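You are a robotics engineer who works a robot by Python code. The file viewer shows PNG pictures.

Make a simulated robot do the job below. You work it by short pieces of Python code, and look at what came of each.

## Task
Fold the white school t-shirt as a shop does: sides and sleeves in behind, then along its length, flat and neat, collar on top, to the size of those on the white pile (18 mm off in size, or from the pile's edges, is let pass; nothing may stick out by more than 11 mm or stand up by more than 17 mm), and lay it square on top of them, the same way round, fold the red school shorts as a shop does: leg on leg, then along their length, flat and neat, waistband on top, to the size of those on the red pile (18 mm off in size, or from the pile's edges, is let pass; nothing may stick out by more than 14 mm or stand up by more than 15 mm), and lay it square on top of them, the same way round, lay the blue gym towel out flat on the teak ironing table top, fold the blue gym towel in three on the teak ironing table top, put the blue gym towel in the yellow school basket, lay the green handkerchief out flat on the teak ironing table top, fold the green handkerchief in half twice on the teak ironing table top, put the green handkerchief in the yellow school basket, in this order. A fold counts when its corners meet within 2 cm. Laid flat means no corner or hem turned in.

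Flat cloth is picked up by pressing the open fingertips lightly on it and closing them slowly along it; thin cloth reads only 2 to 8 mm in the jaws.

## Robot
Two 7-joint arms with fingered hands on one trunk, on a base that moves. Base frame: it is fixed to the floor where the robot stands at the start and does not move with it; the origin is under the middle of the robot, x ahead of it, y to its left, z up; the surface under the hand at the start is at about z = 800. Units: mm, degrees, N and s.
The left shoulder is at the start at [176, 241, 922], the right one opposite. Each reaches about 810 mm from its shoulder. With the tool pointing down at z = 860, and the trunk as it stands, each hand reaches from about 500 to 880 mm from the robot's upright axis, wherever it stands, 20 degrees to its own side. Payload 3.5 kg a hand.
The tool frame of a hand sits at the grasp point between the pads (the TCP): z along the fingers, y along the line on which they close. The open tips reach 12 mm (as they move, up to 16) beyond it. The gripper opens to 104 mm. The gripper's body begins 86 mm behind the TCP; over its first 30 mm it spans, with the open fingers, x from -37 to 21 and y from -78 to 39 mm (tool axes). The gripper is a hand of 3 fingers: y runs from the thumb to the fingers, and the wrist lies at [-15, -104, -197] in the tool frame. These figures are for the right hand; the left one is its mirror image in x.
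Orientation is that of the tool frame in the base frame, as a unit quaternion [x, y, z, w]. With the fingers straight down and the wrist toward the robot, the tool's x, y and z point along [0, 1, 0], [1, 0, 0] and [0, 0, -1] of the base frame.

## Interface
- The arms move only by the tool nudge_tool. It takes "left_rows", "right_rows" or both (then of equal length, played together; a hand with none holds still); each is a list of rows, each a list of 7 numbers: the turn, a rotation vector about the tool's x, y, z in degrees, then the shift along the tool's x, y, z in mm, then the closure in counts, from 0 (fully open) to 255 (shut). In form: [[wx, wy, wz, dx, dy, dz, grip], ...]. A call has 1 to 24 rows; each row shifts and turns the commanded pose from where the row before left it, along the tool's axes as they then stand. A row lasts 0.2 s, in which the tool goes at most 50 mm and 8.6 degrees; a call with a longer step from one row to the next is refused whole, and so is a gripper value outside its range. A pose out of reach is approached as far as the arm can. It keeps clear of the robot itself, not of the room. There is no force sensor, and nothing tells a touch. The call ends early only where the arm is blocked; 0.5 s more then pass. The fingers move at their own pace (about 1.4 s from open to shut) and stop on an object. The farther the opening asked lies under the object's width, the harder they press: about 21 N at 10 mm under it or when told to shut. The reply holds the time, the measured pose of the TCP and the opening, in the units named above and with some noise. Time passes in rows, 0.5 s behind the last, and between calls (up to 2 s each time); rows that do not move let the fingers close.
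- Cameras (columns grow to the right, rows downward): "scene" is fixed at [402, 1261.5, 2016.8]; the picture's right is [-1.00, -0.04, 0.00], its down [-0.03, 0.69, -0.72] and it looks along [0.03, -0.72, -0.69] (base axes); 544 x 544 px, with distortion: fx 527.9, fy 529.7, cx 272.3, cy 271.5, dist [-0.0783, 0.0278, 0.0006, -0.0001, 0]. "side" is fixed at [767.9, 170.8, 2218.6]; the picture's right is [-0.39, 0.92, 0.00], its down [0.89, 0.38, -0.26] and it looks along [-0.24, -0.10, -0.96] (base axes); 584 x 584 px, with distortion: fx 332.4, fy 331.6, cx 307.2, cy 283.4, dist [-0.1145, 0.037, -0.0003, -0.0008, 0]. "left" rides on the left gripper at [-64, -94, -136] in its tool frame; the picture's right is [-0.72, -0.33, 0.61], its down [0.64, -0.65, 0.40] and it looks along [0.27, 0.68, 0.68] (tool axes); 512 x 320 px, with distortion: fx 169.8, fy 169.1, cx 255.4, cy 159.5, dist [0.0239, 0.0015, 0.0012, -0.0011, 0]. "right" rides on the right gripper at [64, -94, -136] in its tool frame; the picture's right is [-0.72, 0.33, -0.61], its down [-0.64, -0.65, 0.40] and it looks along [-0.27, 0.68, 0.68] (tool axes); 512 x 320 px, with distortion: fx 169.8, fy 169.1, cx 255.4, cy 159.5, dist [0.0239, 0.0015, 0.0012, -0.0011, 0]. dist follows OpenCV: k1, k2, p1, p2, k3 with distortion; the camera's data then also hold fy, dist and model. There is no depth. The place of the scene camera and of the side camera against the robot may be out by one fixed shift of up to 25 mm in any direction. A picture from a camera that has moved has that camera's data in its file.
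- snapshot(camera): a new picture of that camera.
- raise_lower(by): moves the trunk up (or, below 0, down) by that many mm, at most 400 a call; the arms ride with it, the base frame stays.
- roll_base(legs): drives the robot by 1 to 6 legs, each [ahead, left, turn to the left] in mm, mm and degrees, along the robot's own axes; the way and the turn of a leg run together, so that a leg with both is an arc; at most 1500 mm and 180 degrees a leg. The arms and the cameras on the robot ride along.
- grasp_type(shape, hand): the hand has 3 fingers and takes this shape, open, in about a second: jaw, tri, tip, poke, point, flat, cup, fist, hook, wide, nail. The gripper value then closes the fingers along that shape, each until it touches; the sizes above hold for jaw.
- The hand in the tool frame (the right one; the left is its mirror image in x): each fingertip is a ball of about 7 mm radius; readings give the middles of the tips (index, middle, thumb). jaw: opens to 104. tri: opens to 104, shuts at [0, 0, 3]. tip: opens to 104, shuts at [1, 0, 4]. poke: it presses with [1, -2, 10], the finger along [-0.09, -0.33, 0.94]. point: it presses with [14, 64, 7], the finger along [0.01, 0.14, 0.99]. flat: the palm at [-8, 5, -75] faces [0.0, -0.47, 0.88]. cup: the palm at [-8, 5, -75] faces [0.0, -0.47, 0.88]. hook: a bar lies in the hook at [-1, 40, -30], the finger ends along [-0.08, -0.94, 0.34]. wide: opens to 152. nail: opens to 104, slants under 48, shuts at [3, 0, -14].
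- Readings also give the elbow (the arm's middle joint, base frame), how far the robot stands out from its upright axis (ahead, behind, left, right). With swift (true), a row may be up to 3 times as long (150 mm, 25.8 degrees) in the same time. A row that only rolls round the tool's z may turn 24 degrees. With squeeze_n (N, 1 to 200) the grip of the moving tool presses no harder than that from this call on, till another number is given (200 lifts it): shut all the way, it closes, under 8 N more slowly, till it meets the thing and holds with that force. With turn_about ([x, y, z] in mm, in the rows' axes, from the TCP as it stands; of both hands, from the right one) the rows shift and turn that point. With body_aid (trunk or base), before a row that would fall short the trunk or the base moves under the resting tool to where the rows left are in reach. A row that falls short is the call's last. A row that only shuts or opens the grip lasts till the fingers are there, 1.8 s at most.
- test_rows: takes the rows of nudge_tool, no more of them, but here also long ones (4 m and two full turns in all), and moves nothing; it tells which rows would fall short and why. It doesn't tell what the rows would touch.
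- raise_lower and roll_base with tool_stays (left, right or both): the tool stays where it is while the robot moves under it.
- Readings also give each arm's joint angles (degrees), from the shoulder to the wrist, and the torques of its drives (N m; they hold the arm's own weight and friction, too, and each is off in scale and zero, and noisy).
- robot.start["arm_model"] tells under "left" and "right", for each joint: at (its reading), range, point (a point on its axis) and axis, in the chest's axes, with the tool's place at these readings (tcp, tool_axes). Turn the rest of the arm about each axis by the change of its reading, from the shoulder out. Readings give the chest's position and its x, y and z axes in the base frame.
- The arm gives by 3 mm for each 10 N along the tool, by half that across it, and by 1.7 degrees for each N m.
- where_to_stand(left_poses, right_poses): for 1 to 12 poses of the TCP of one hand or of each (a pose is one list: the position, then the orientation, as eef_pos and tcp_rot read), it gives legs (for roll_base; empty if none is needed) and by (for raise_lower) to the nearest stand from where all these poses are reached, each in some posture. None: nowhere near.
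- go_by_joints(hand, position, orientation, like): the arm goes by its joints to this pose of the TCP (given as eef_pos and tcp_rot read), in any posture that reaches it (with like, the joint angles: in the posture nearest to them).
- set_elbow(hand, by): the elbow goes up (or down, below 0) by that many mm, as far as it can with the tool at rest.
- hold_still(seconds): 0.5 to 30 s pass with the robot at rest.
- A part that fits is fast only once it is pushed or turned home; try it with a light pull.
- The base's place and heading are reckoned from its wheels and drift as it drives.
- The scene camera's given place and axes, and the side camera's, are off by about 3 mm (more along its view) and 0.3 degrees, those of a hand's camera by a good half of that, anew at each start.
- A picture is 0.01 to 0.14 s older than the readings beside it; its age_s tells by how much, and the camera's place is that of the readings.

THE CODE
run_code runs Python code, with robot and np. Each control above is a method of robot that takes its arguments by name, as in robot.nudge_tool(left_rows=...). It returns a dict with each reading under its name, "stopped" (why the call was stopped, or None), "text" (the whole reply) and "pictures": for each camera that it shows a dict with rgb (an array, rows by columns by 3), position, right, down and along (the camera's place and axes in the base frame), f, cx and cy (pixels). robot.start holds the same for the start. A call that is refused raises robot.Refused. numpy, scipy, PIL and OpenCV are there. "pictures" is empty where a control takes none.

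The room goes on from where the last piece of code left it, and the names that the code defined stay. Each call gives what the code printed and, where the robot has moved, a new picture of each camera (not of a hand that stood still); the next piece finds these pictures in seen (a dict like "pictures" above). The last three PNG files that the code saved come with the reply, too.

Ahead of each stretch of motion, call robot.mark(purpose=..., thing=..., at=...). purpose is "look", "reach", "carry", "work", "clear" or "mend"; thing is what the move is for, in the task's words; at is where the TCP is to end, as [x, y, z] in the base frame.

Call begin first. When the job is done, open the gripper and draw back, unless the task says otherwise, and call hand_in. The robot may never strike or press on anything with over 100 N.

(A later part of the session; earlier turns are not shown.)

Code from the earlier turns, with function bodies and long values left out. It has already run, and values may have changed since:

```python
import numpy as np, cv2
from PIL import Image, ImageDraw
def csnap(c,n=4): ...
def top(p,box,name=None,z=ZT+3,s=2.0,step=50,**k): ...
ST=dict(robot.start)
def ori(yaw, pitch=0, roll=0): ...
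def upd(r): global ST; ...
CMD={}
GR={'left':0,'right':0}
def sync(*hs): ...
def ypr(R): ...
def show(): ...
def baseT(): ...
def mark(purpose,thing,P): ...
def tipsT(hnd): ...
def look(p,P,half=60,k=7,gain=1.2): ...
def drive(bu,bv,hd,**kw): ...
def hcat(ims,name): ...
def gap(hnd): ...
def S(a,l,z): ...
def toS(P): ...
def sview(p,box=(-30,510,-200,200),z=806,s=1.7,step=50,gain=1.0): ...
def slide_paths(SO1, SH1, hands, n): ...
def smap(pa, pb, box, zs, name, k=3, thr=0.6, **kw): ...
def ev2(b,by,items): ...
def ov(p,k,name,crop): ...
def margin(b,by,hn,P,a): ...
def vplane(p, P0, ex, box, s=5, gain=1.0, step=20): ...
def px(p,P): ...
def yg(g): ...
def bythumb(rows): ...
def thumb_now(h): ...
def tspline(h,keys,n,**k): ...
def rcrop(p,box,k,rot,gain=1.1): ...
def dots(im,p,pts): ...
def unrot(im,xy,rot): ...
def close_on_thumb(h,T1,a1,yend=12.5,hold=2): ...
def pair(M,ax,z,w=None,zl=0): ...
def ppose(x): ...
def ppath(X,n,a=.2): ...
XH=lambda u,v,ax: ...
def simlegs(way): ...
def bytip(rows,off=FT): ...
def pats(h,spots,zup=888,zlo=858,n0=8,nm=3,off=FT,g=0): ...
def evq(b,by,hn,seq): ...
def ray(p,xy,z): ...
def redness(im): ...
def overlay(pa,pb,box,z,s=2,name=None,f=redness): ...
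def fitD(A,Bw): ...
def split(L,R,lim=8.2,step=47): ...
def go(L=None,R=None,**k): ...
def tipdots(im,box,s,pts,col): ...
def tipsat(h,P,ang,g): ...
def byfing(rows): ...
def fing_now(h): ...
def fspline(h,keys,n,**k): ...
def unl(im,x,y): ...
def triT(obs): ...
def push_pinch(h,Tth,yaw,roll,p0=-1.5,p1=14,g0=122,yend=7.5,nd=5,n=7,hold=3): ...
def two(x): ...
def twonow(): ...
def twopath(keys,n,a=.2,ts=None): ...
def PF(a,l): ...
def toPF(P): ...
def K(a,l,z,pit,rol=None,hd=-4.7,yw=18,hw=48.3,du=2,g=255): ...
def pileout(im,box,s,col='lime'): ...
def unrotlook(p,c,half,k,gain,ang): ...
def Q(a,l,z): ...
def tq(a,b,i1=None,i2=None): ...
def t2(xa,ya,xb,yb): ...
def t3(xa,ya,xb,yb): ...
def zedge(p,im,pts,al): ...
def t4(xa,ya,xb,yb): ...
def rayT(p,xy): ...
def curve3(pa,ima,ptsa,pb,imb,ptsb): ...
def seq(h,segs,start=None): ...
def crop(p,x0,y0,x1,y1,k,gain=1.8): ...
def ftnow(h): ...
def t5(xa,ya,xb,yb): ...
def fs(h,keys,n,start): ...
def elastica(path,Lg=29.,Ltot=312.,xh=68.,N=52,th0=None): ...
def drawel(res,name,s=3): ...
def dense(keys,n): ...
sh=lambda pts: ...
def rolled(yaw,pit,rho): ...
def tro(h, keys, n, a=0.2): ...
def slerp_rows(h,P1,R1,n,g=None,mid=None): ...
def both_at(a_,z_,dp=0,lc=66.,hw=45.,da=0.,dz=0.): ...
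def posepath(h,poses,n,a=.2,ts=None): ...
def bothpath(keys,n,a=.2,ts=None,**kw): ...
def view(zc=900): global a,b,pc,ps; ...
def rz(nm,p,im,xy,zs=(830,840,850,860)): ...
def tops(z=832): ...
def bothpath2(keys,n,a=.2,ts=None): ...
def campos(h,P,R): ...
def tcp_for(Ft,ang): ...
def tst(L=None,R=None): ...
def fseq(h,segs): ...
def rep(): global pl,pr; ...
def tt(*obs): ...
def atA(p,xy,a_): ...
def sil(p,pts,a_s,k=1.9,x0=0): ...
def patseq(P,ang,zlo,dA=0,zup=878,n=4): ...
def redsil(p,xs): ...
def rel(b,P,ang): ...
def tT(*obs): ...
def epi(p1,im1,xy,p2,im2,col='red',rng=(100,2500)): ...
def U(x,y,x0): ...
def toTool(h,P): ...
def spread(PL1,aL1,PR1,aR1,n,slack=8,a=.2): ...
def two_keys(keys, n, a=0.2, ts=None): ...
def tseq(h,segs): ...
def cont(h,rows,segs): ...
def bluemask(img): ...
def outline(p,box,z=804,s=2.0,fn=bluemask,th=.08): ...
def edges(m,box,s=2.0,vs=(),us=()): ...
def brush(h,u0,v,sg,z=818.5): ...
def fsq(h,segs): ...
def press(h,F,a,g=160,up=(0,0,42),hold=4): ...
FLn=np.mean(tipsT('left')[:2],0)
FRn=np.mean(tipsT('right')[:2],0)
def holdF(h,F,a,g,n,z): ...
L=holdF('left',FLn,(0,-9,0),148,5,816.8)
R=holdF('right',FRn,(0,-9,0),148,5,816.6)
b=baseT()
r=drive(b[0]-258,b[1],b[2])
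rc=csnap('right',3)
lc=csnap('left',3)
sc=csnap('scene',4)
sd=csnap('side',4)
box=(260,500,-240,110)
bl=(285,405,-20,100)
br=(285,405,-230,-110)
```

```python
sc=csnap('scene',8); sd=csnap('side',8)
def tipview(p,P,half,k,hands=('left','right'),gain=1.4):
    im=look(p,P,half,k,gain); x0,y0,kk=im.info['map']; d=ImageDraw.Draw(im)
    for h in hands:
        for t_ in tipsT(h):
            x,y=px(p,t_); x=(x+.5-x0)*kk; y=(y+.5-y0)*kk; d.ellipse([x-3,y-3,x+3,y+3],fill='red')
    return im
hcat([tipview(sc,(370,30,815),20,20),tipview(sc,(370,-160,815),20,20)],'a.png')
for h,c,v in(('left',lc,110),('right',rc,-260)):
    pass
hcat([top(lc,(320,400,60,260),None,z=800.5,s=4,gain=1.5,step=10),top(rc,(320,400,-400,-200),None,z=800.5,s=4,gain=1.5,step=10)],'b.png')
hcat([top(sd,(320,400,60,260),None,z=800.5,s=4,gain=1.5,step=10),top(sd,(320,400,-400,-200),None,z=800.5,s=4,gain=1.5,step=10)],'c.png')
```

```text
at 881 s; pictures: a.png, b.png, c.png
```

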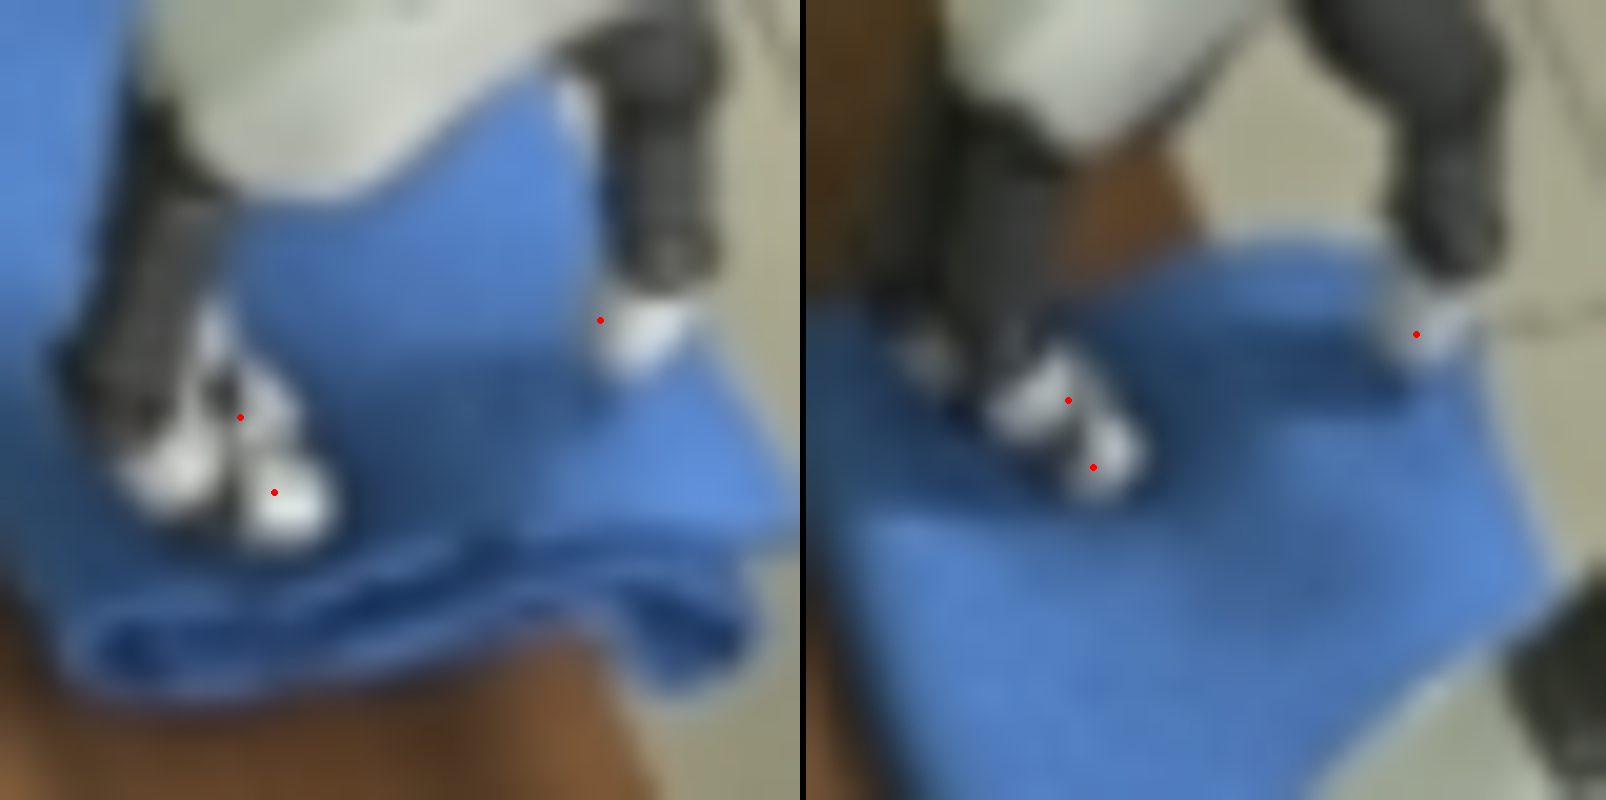

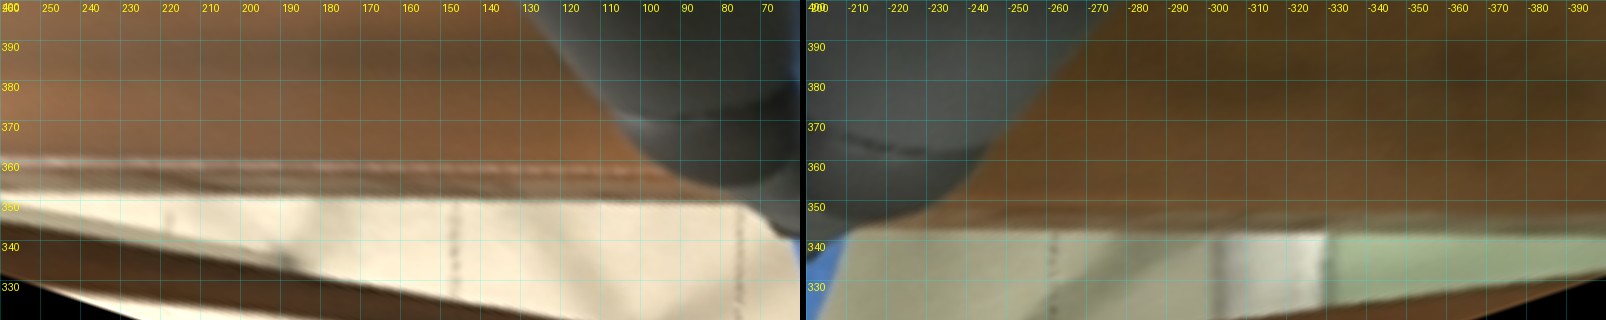

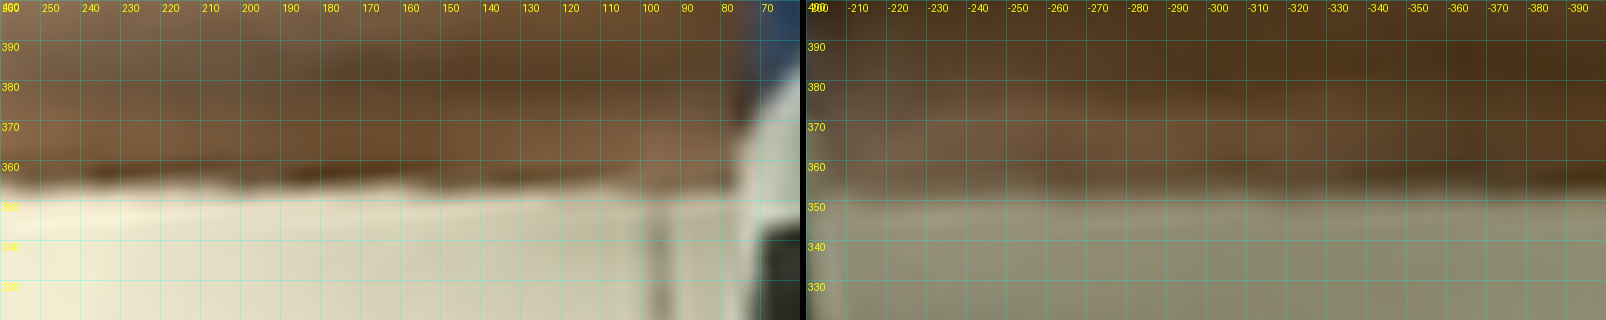

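```python
sync()
def edge_approach(h,v,ue):
    T0=thumb_now(h); d=ue-352
    rows=tseq(h,[([(T0+[-8,0,20],(0,2,0),135),((272+d,v,825),(0,38,0),90),((283+d,v,764),(0,64,0),70),((322+d,v,752),(0,68,0),70),((348+d,v,757),(0,69,0),70)],18,.15)])
    return rows
def edge_close(h,v,ue,yend=12.5):
    d=ue-352; out=[]
    for T,g in(((346,765),85),((343,772),112),((339,780),142),((336,787),172),((334,793),205),((333,796),235),((333,796),255),((333,796),255),((333,796),255),((333,796),255)):
        R_=ori(0,70,0); out.append((np.array([T[0]+d,v,T[1]])-R_@np.array([0,-max(yend,yg(g)),3.]),R_,g))
    return out
L=edge_approach('left',25,355)
print(tst(L,None))
for l in L[::2]: print([np.round(t_[[0,2]]).tolist() for t_ in tipsat('left',l[0],ypr(l[1]),l[2])][1:],end=' ')
```

```text
every row is in reach
[[397.0, 821.0], [338.0, 830.0]] [[396.0, 847.0], [331.0, 847.0]] [[384.0, 859.0], [314.0, 845.0]] [[362.0, 868.0], [291.0, 838.0]] [[344.0, 874.0], [276.0, 828.0]] [[336.0, 873.0], [275.0, 810.0]] [[329.0, 856.0], [280.0, 779.0]] [[340.0, 839.0], [302.0, 755.0]] [[380.0, 840.0], [346.0, 755.0]]
at 881 s; pictures: scene, side
```

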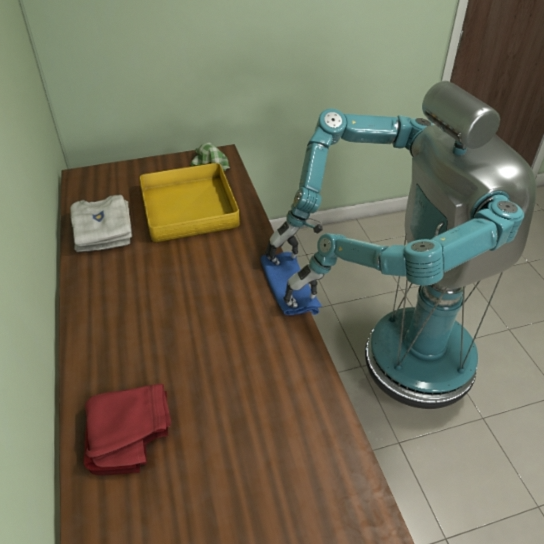

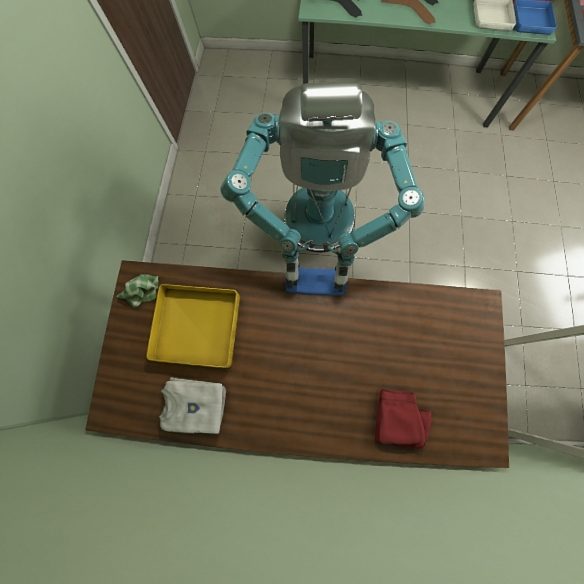

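```python
mark('reach','blue gym towel',L[-1][0]); go(L,None); show(); print(ST['left_elbow'])
lc=csnap('left',3); sc=csnap('scene',6); rc=csnap('right',2)
hcat([crop(lc,200,60,440,280,4,1.8),look(sc,(360,40,800),22,20,1.5)],'a.png')
```

```text
left P [364.2  24.2 799.3] ypr [-0.2 68.9 -0. ] w 76.9 meas-cmd [-0.3 -0.8 -1.3] tips [[-6.2, 44.5, 3.3], [11.3, 44.4, 4.0], [-0.4, -44.8, 2.6]] tipz [832.6 832.3 749.6]
     q [66.4, 19.4, -114.9, 82.5, -52.4, -93.4, 126.3] tau [10.33, 0.45, 4.64, 1.08, -0.78, -0.45, 0.13]
right P [ 364.7 -161.5  825.9] ypr [-0.1 -8.7 -0.1] w 43.5 meas-cmd [-1.1 -1.3  0.8] tips [[5.7, 29.4, 4.4], [-11.4, 28.8, 4.8], [0.1, -29.7, 3.0]] tipz [810.1 809.8 820.4]
     q [110.8, 18.9, -121.8, 85.8, 70.8, -52.6, 78.3] tau [18.94, -0.37, 2.99, -0.88, -0.14, 0.15, 0.15]
[14.6, 273.2, 948.4]
at 885 s; pictures: scene, left, side, a.png
```

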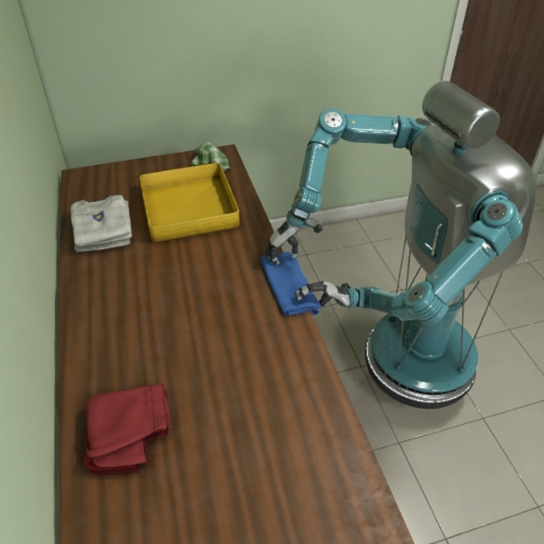

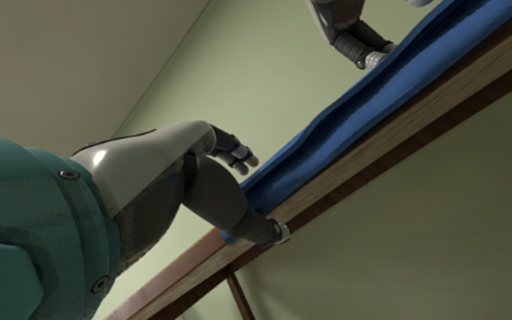

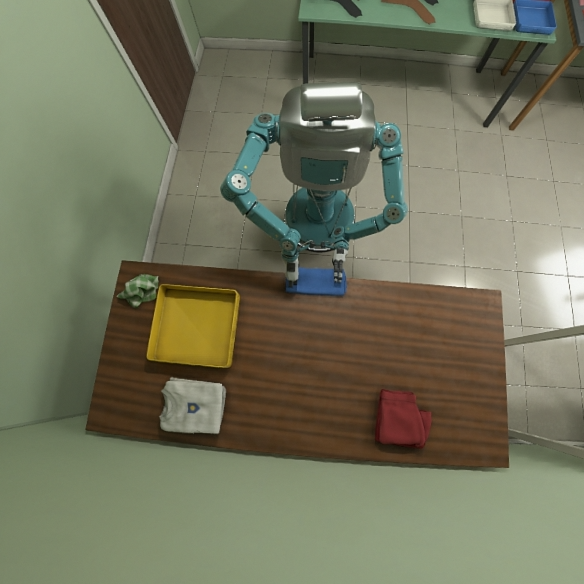

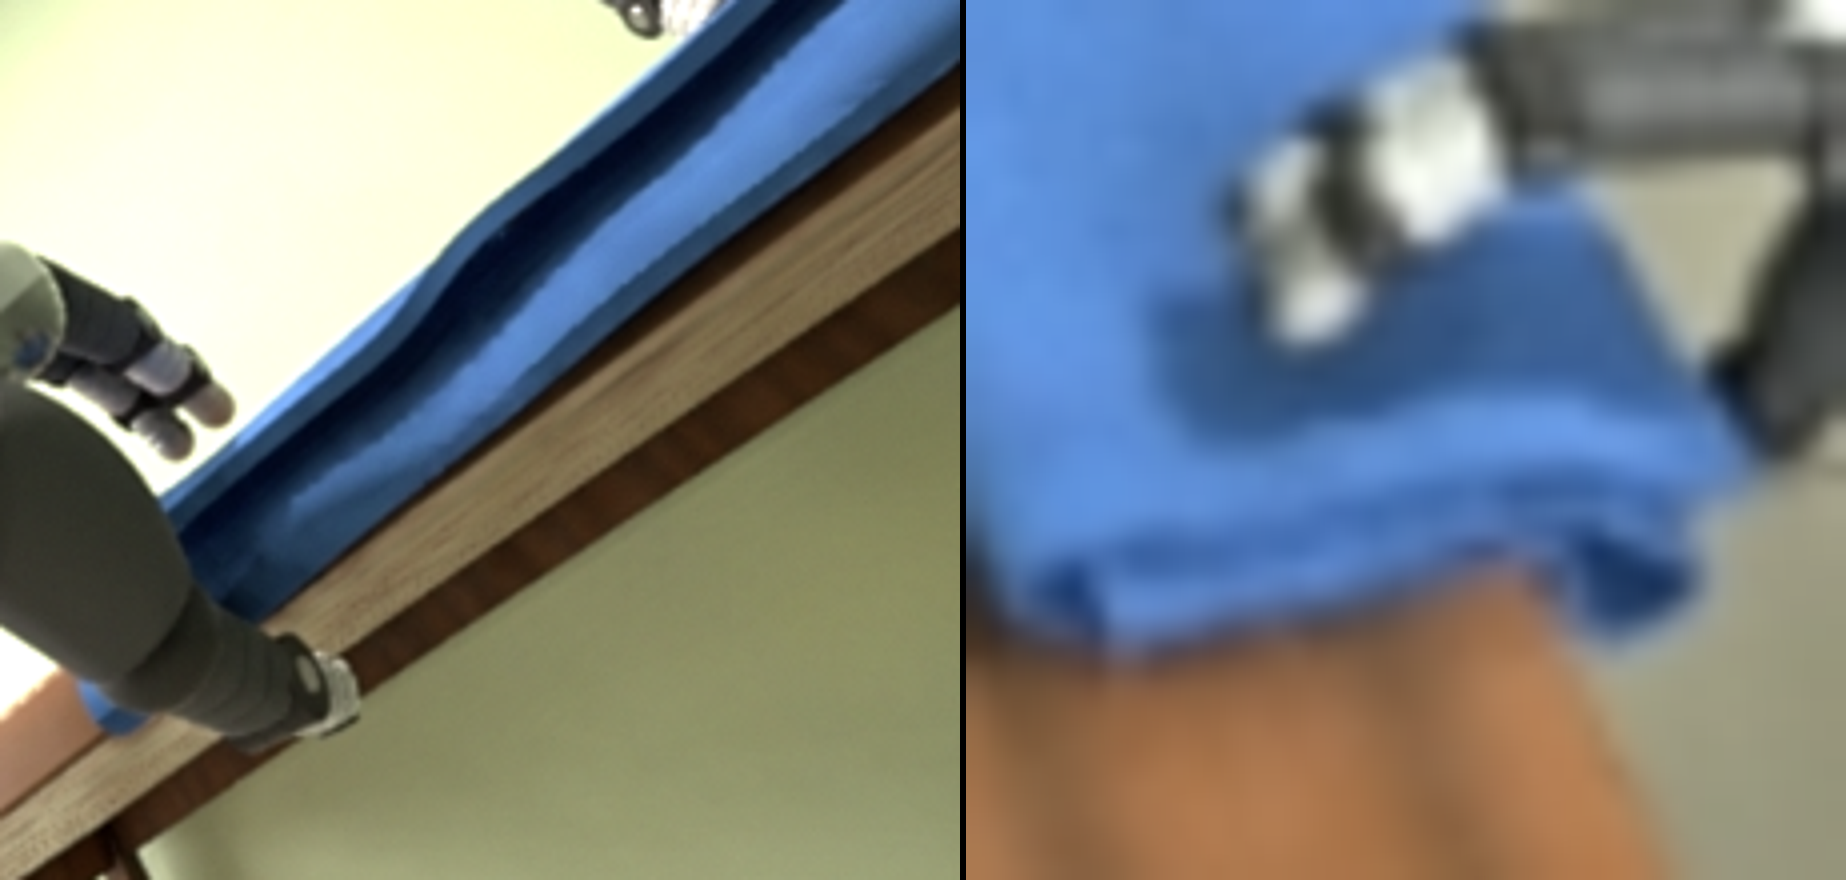

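```python
L=edge_close('left',25,355)
print(tst(L,None))
mark('reach','blue gym towel',L[-1][0]); go(L,None); show()
lc=csnap('left',3); sc=csnap('scene',6); rc=csnap('right',3)
hcat([crop(lc,200,60,440,280,4,1.8),look(sc,(360,40,800),22,20,1.5)],'a.png'); crop(rc,0,0,200,160,5,1.8).save('b.png')
```

```text
every row is in reach
left P [337.1  24.5 808.4] ypr [-0.2 70.  -0.3] w 5.3 meas-cmd [-0.4 -0.5 -0.4] tips [[-10.0, 5.5, 3.4], [9.9, 8.8, 3.9], [-1.4, -11.2, 2.5]] tipz [805.5 808.3 790. ]
     q [66.2, 20.9, -116.6, 88.6, -54.0, -98.4, 123.5] tau [8.5, 0.77, 3.98, 1.56, -0.26, -0.06, 0.06]
right P [ 364.6 -161.3  825.9] ypr [-0.1 -8.7 -0.1] w 44.7 meas-cmd [-1.2 -1.   0.8] tips [[5.7, 29.4, 4.4], [-10.2, 28.6, 3.3], [0.1, -29.7, 3.0]] tipz [810.1 811.3 820.4]
     q [110.7, 18.9, -121.8, 85.7, 70.8, -52.5, 78.2] tau [18.99, -0.47, 2.96, -1.03, -0.16, 0.07, 0.14]
at 888 s; pictures: scene, left, side, a.png, b.png
```

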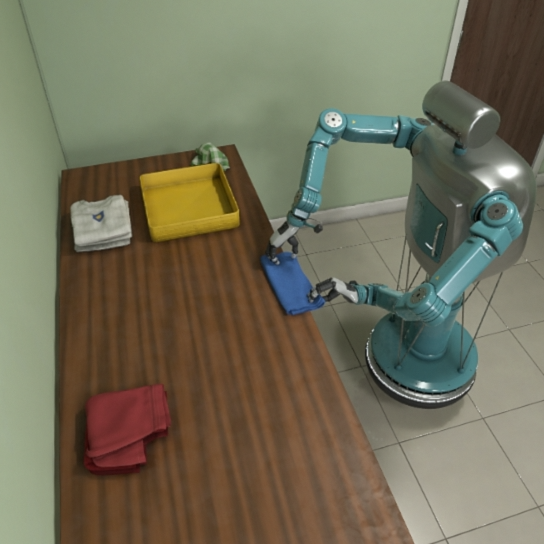

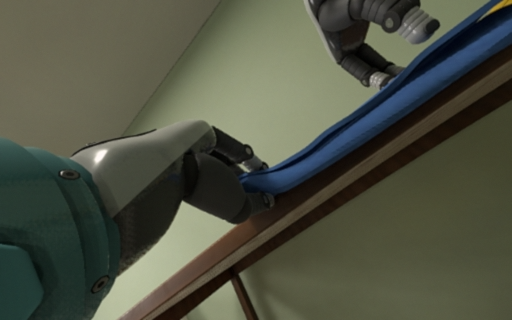

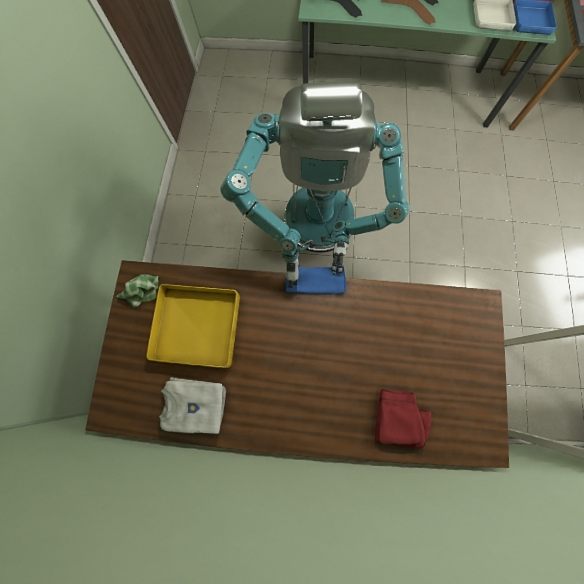

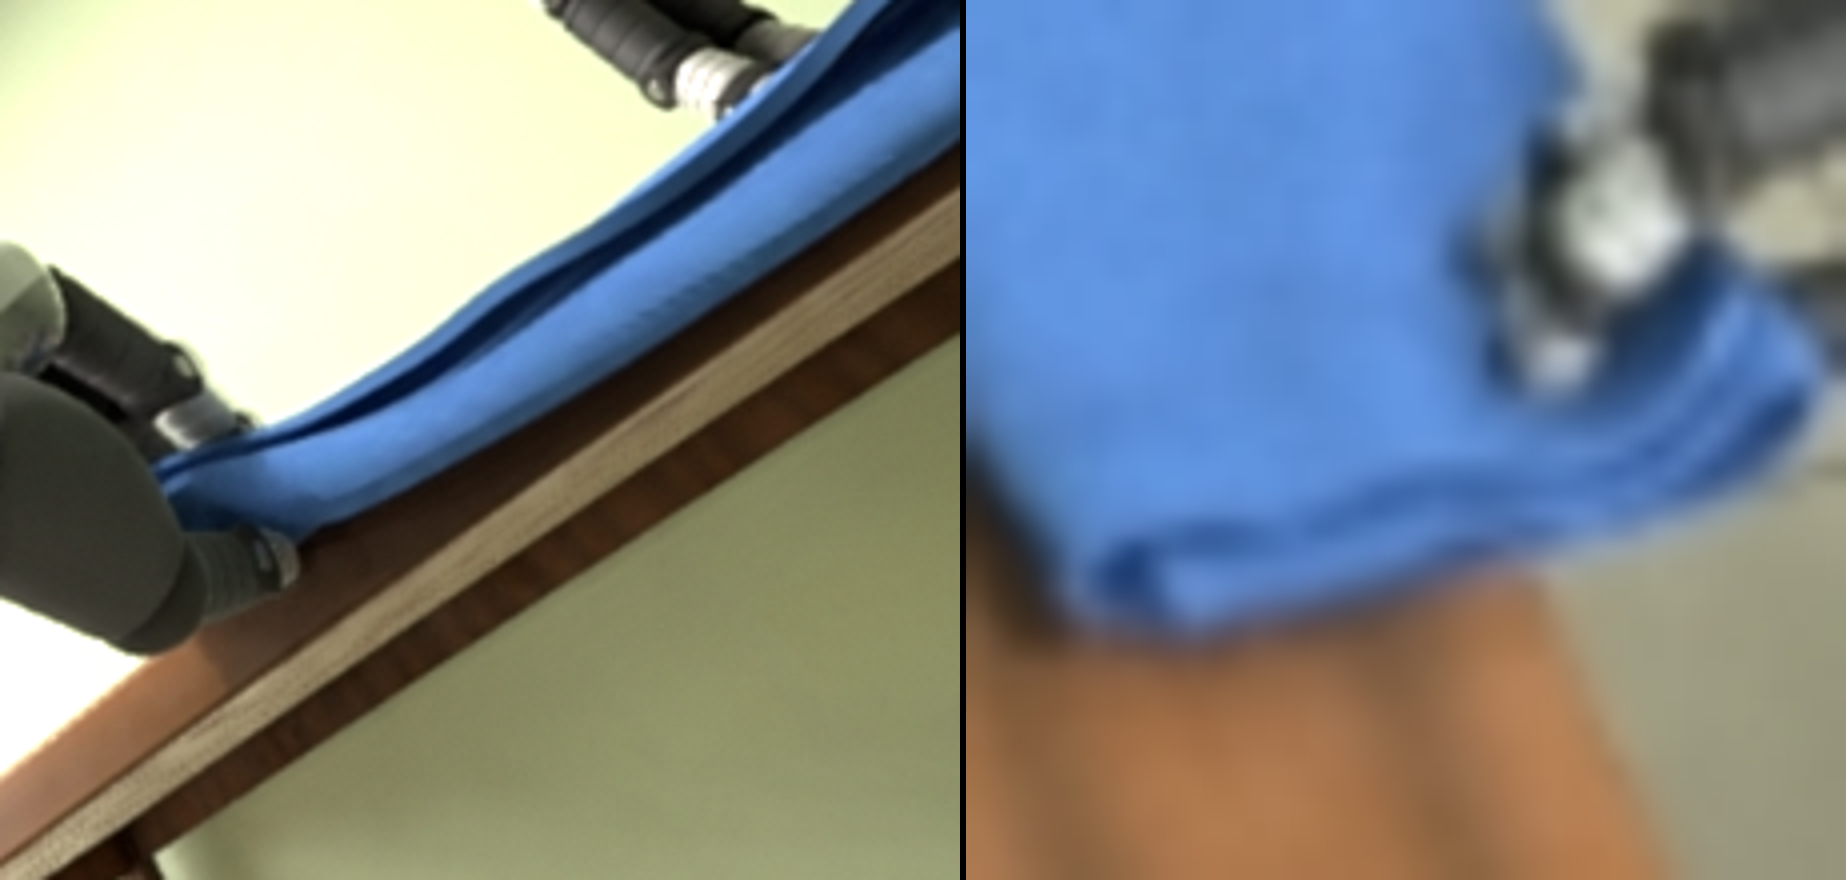

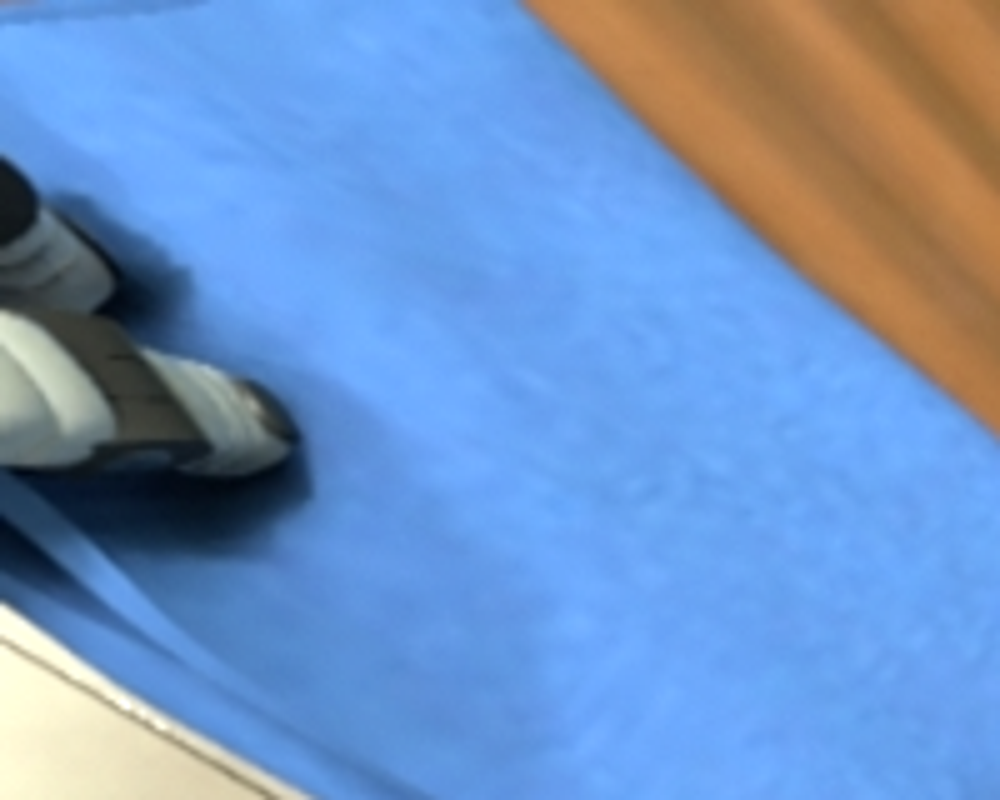

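```python
def edge_approach(h,v,ue,yw=0):
    T0=thumb_now(h); d=ue-352
    return tseq(h,[([(T0+[-8,0,20],(yw*.2,2,0),135),((268+d,v,828),(yw*.6,38,0),90),((280+d,v,764),(yw,64,0),70),((320+d,v,752),(yw,68,0),70),((347+d,v,757),(yw,69,0),70)],18,.15)])
def edge_close(h,v,ue,yw=0,yend=11.5):
    d=ue-352; out=[]
    for T,g in(((346,765),85),((343,772),112),((340,780),142),((337,787),172),((335,793),205),((334,796),235),((334,797),255),((334,797),255),((334,797),255),((334,797),255)):
        R_=ori(yw,70,0); out.append((np.array([T[0]+d,v,T[1]])-R_@np.array([0,-max(yend,yg(g)),3.]),R_,g))
    return out
R=edge_approach('right',-163,351,8); print(tst(None,R))
print(min(np.linalg.norm(campos('left',*CMD['left'])-campos('right',*r[:2])) for r in R+edge_close('right',-163,351,8)))
mark('reach','blue gym towel',R[-1][0]); go(None,R); show(); print(ST['right_elbow'])
rc=csnap('right',3); sc=csnap('scene',6)
hcat([crop(rc,72,60,312,280,4,1.8),look(sc,(360,-160,800),22,20,1.5)],'a.png')
```

```text
every row is in reach
81.81396059043603
left P [336.9  24.8 809. ] ypr [-0.4 69.9 -0.2] w 2.6 meas-cmd [-0.6 -0.2  0.2] tips [[-2.0, 6.1, 3.5], [11.7, 6.6, 4.3], [3.1, -11.5, 2.2]] tipz [806.5 806.7 790.4]
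     q [66.3, 21.0, -116.6, 88.9, -54.1, -98.4, 123.4] tau [7.96, 0.86, 3.89, 1.0, 0.01, -0.23, 0.03]
right P [ 358.9 -161.4  800.2] ypr [ 8.  69.   0.1] w 72.9 meas-cmd [-0.5 -0.3 -0.4] tips [[6.1, 44.5, 3.9], [-10.9, 43.9, 4.4], [0.3, -45.6, 2.2]] tipz [833.4 832.6 749.8]
     q [68.4, 24.8, -117.4, 85.7, -58.1, -87.2, 131.6] tau [16.1, -0.13, 2.85, 1.9, -0.47, -0.77, 0.25]
[187.1, -361.2, 960.4]
at 893 s; pictures: scene, right, side, a.png
```

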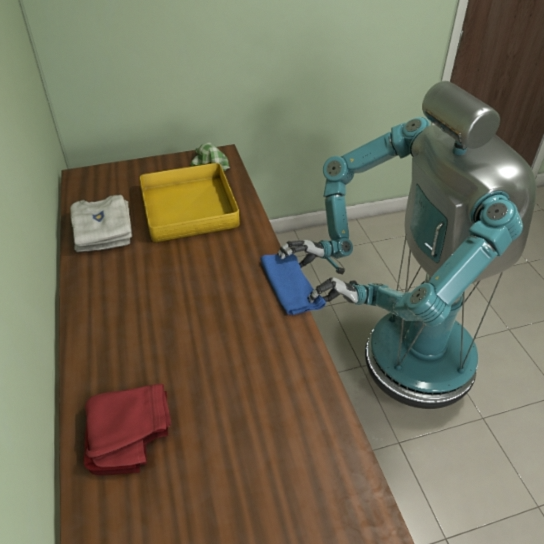

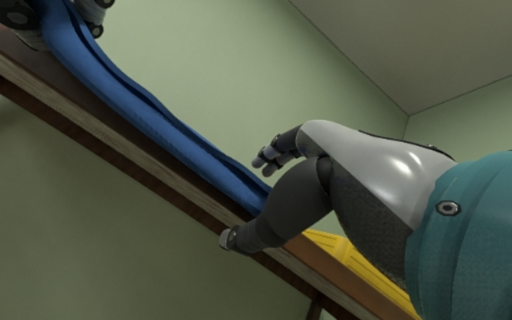

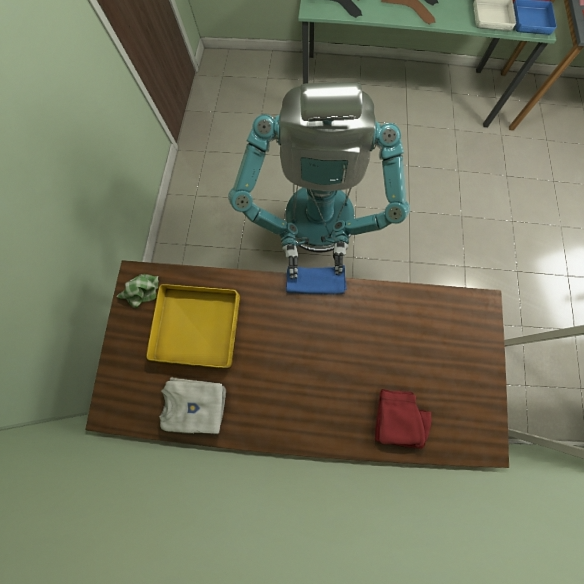

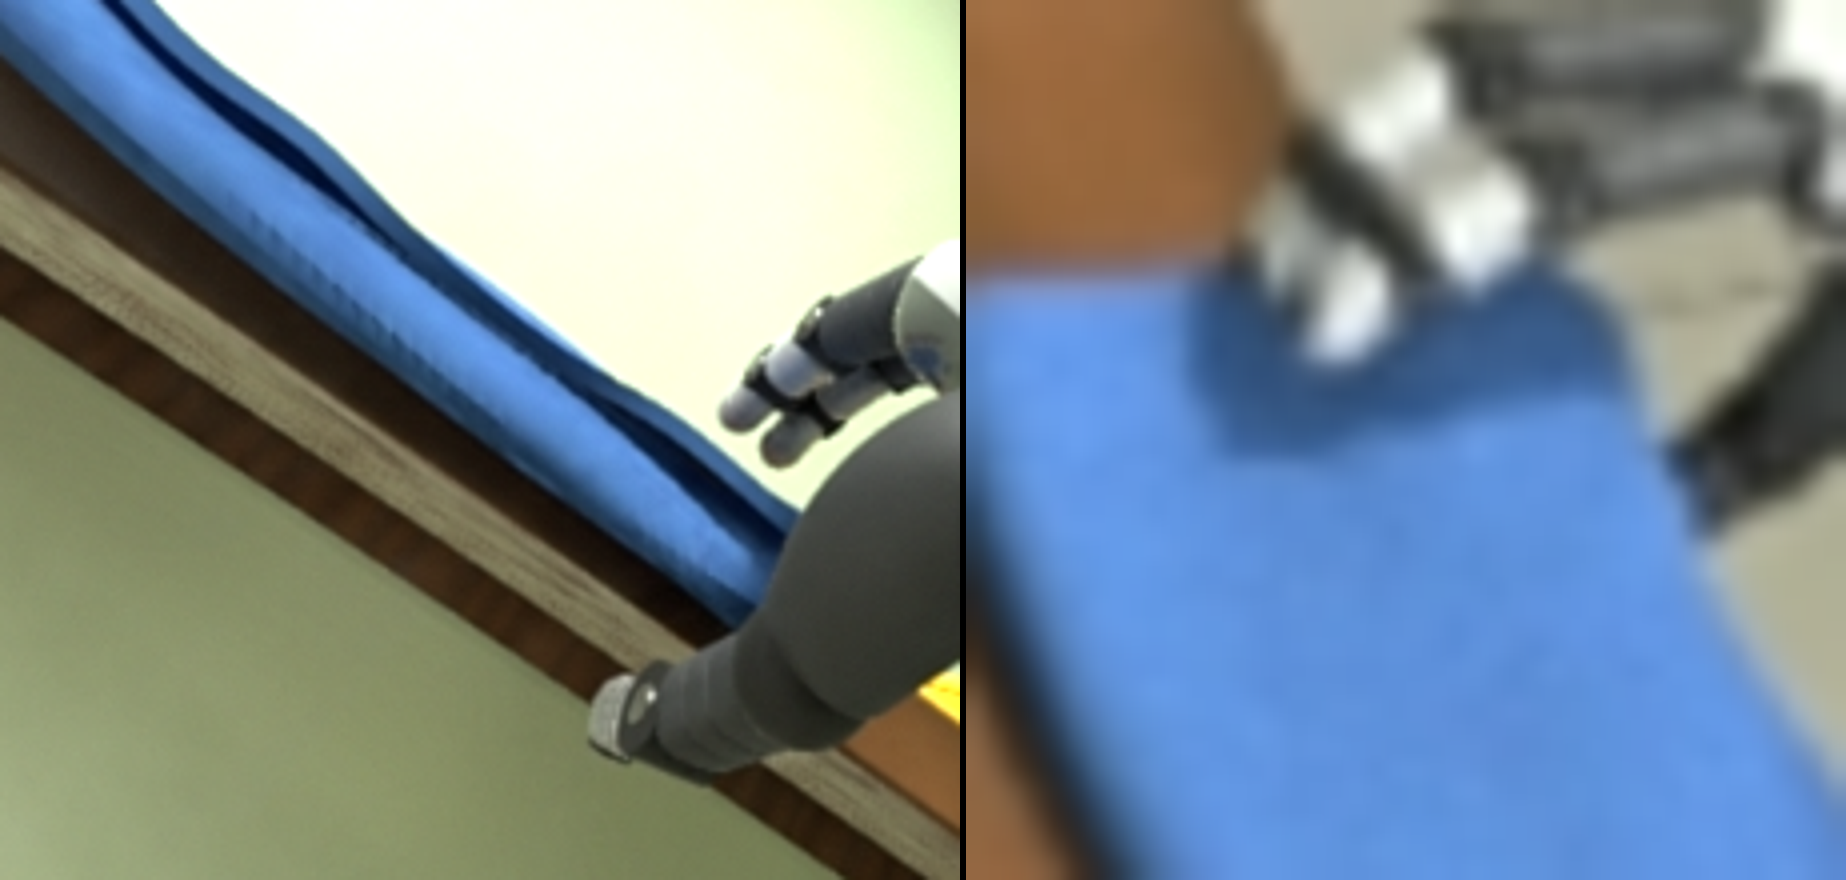

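```python
R=edge_close('right',-163,351,8)
mark('reach','blue gym towel',R[-1][0]); go(None,R); show()
rc=csnap('right',2); lc=csnap('left',2)
hcat([crop(lc,200,0,512,280,3,1.8),crop(rc,0,0,312,280,3,1.8)],'a.png')
PL,PR=CMD['left'][0],CMD['right'][0]; print(PL,PR)
L=seq('left',[([(PL+[2,0,25],(0,62,0),255),(PL+[25,0,85],(0,38,0),255),((390,PL[1],1012),(0,14,0),255)],16)])
R=seq('right',[([(PR+[2,0,25],(7,62,0),255),(PR+[27,0,85],(5,38,0),255),((388,PR[1],1012),(3,14,0),255)],16)])
print(tst(L,R))
```

```text
left P [336.8  24.9 809. ] ypr [-0.4 69.9 -0.2] w 2.6 meas-cmd [-0.7 -0.1  0.2] tips [[-2.0, 6.1, 3.5], [11.7, 6.6, 4.3], [3.1, -11.5, 2.2]] tipz [806.5 806.7 790.4]
     q [66.3, 21.0, -116.6, 88.9, -54.1, -98.4, 123.5] tau [8.34, 1.42, 3.84, 1.1, 0.01, -0.19, 0.06]
right P [ 334.4 -162.9  809.8] ypr [ 8.  70.2  0. ] w 8.8 meas-cmd [ 0.3 -0.1  1. ] tips [[5.5, 9.7, 4.1], [-10.0, 11.3, 3.3], [1.0, -8.5, 1.8]] tipz [810.5 812.3 794.2]
     q [68.0, 26.6, -118.8, 91.3, -59.9, -91.5, 128.9] tau [13.07, -0.18, 2.01, 2.45, -0.28, -0.32, 0.14]
[337.45617393  25.         808.77221819] [ 334.10331092 -162.84493976  808.83252557]
every row is in reach
at 895 s; pictures: scene, right, side, a.png
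```

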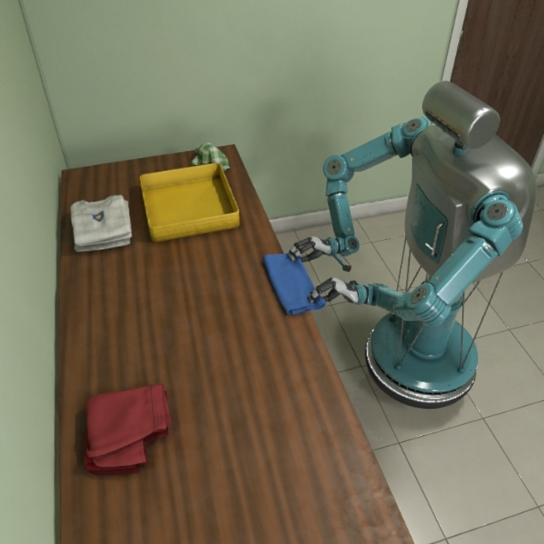

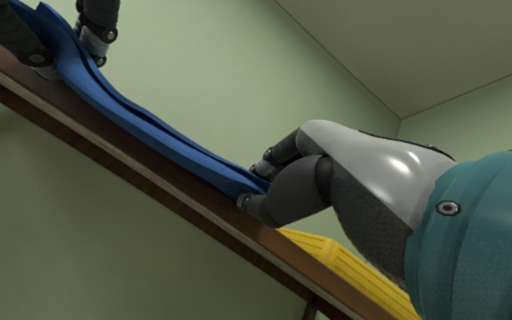

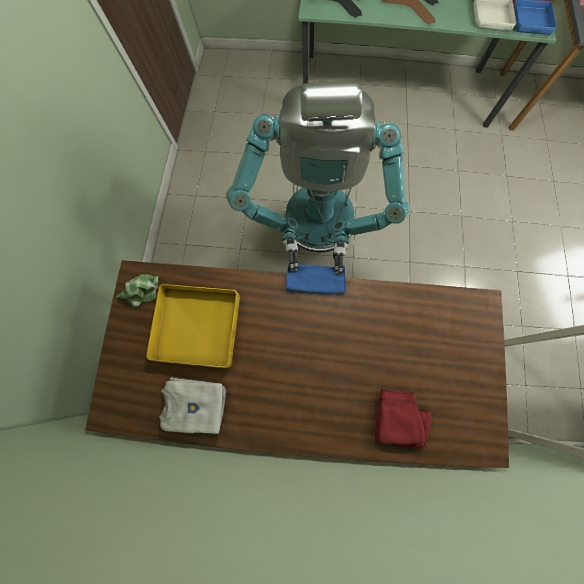

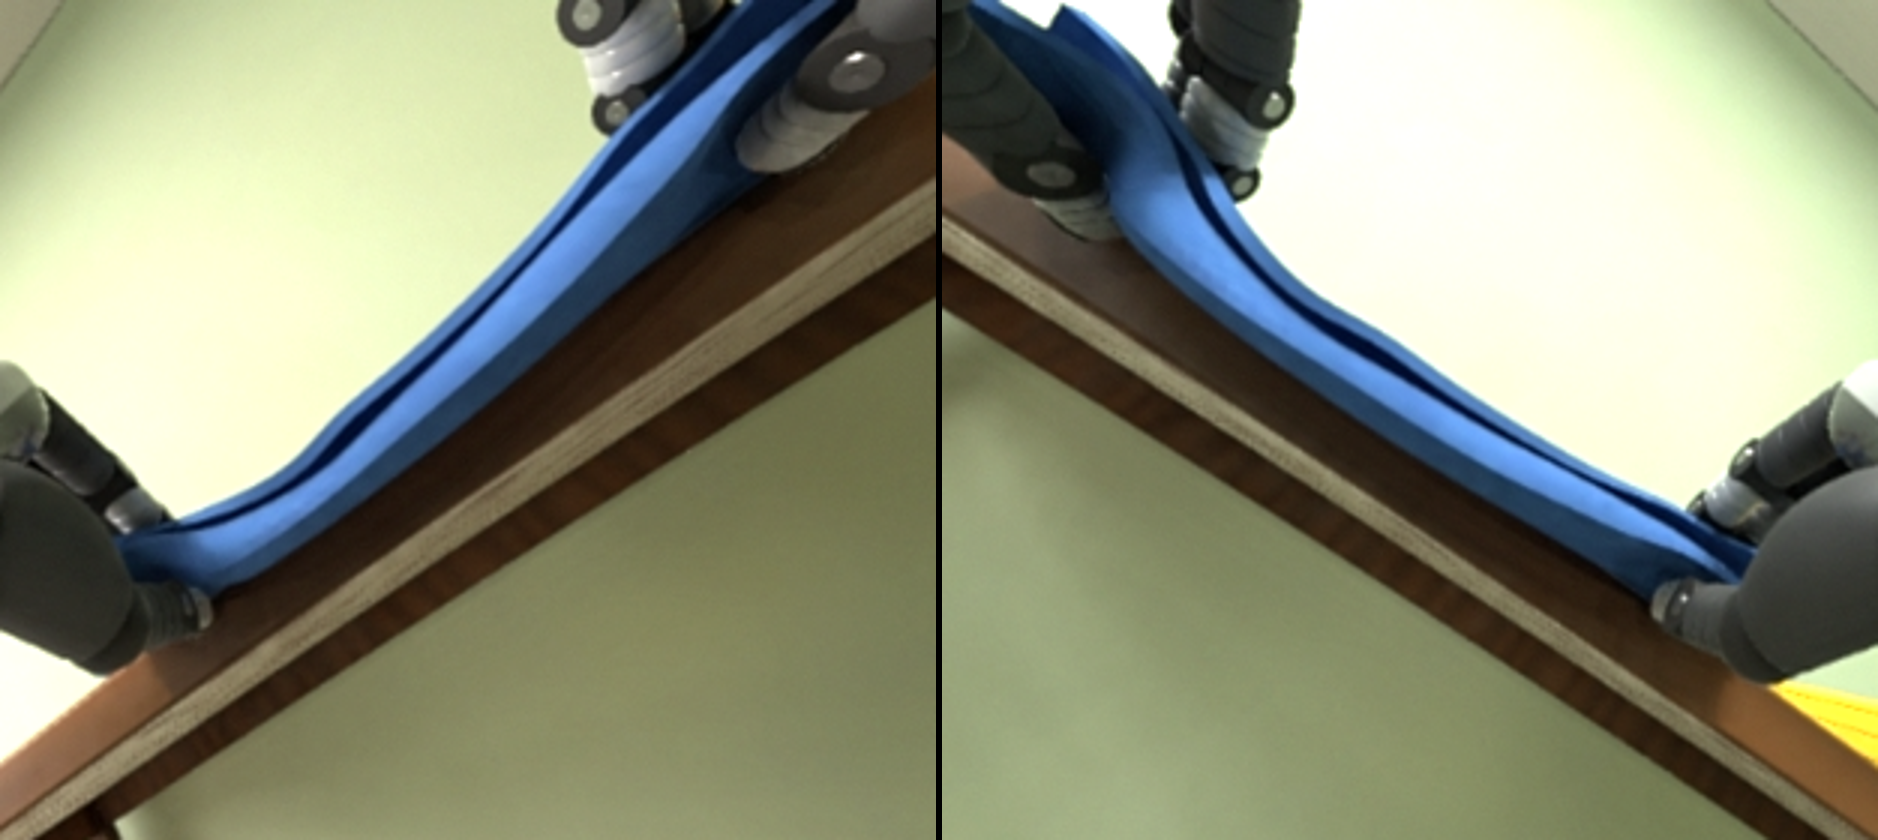

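```python
L=seq('left',[([(PL+[4,0,25],(0,62,0),255),(PL+[45,0,80],(0,40,0),255),((440,PL[1],1012),(-2,20,0),255)],16)])
R=seq('right',[([(PR+[5,0,25],(7,62,0),255),(PR+[48,0,80],(5,40,0),255),((440,PR[1],1012),(4,20,0),255)],16)])
t=tst(L,R); print(t)
if t.startswith('every'):
    mark('carry','blue gym towel',R[-1][0]); go(L,R); show(); print(ST['left_elbow'],ST['right_elbow'])
    rc=csnap('right',2); lc=csnap('left',2); sc=csnap('scene',4)
    hcat([crop(lc,200,0,512,320,3,1.8),crop(rc,0,0,312,320,3,1.8)],'a.png'); look(sc,(440,-60,950),50,9,1.4).save('b.png')
```

```text
every row is in reach
left P [ 440.    25.6 1011.2] ypr [-2.  20.1 -0.3] w 0.5 meas-cmd [-0.   0.6 -0.8] tips [[-8.4, 2.7, 3.5], [12.2, 4.6, 4.0], [1.7, -13.5, 3.7]] tipz [1001.9 1002.   996.1]
     q [104.5, 27.7, -87.7, 94.2, 39.6, -71.1, 73.0] tau [12.36, 0.57, 6.73, -0.63, -0.9, 0.28, 0.1]
right P [ 436.7 -163.3 1013.9] ypr [ 4.2 20.3 -0.3] w 5.5 meas-cmd [-3.3 -0.5  1.9] tips [[7.2, 6.8, 3.8], [-10.3, 7.4, 3.4], [1.7, -9.7, 1.9]] tipz [1005.7 1006.3 1001.7]
     q [111.2, 29.4, -96.6, 94.9, 44.0, -64.0, 74.8] tau [19.33, 0.0, 4.28, -1.22, -0.61, 0.31, 0.07]
[46.2, 325.6, 1140.7] [233.1, -368.6, 1170.0]
at 899 s; pictures: scene, right, left, side, a.png, b.png
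```

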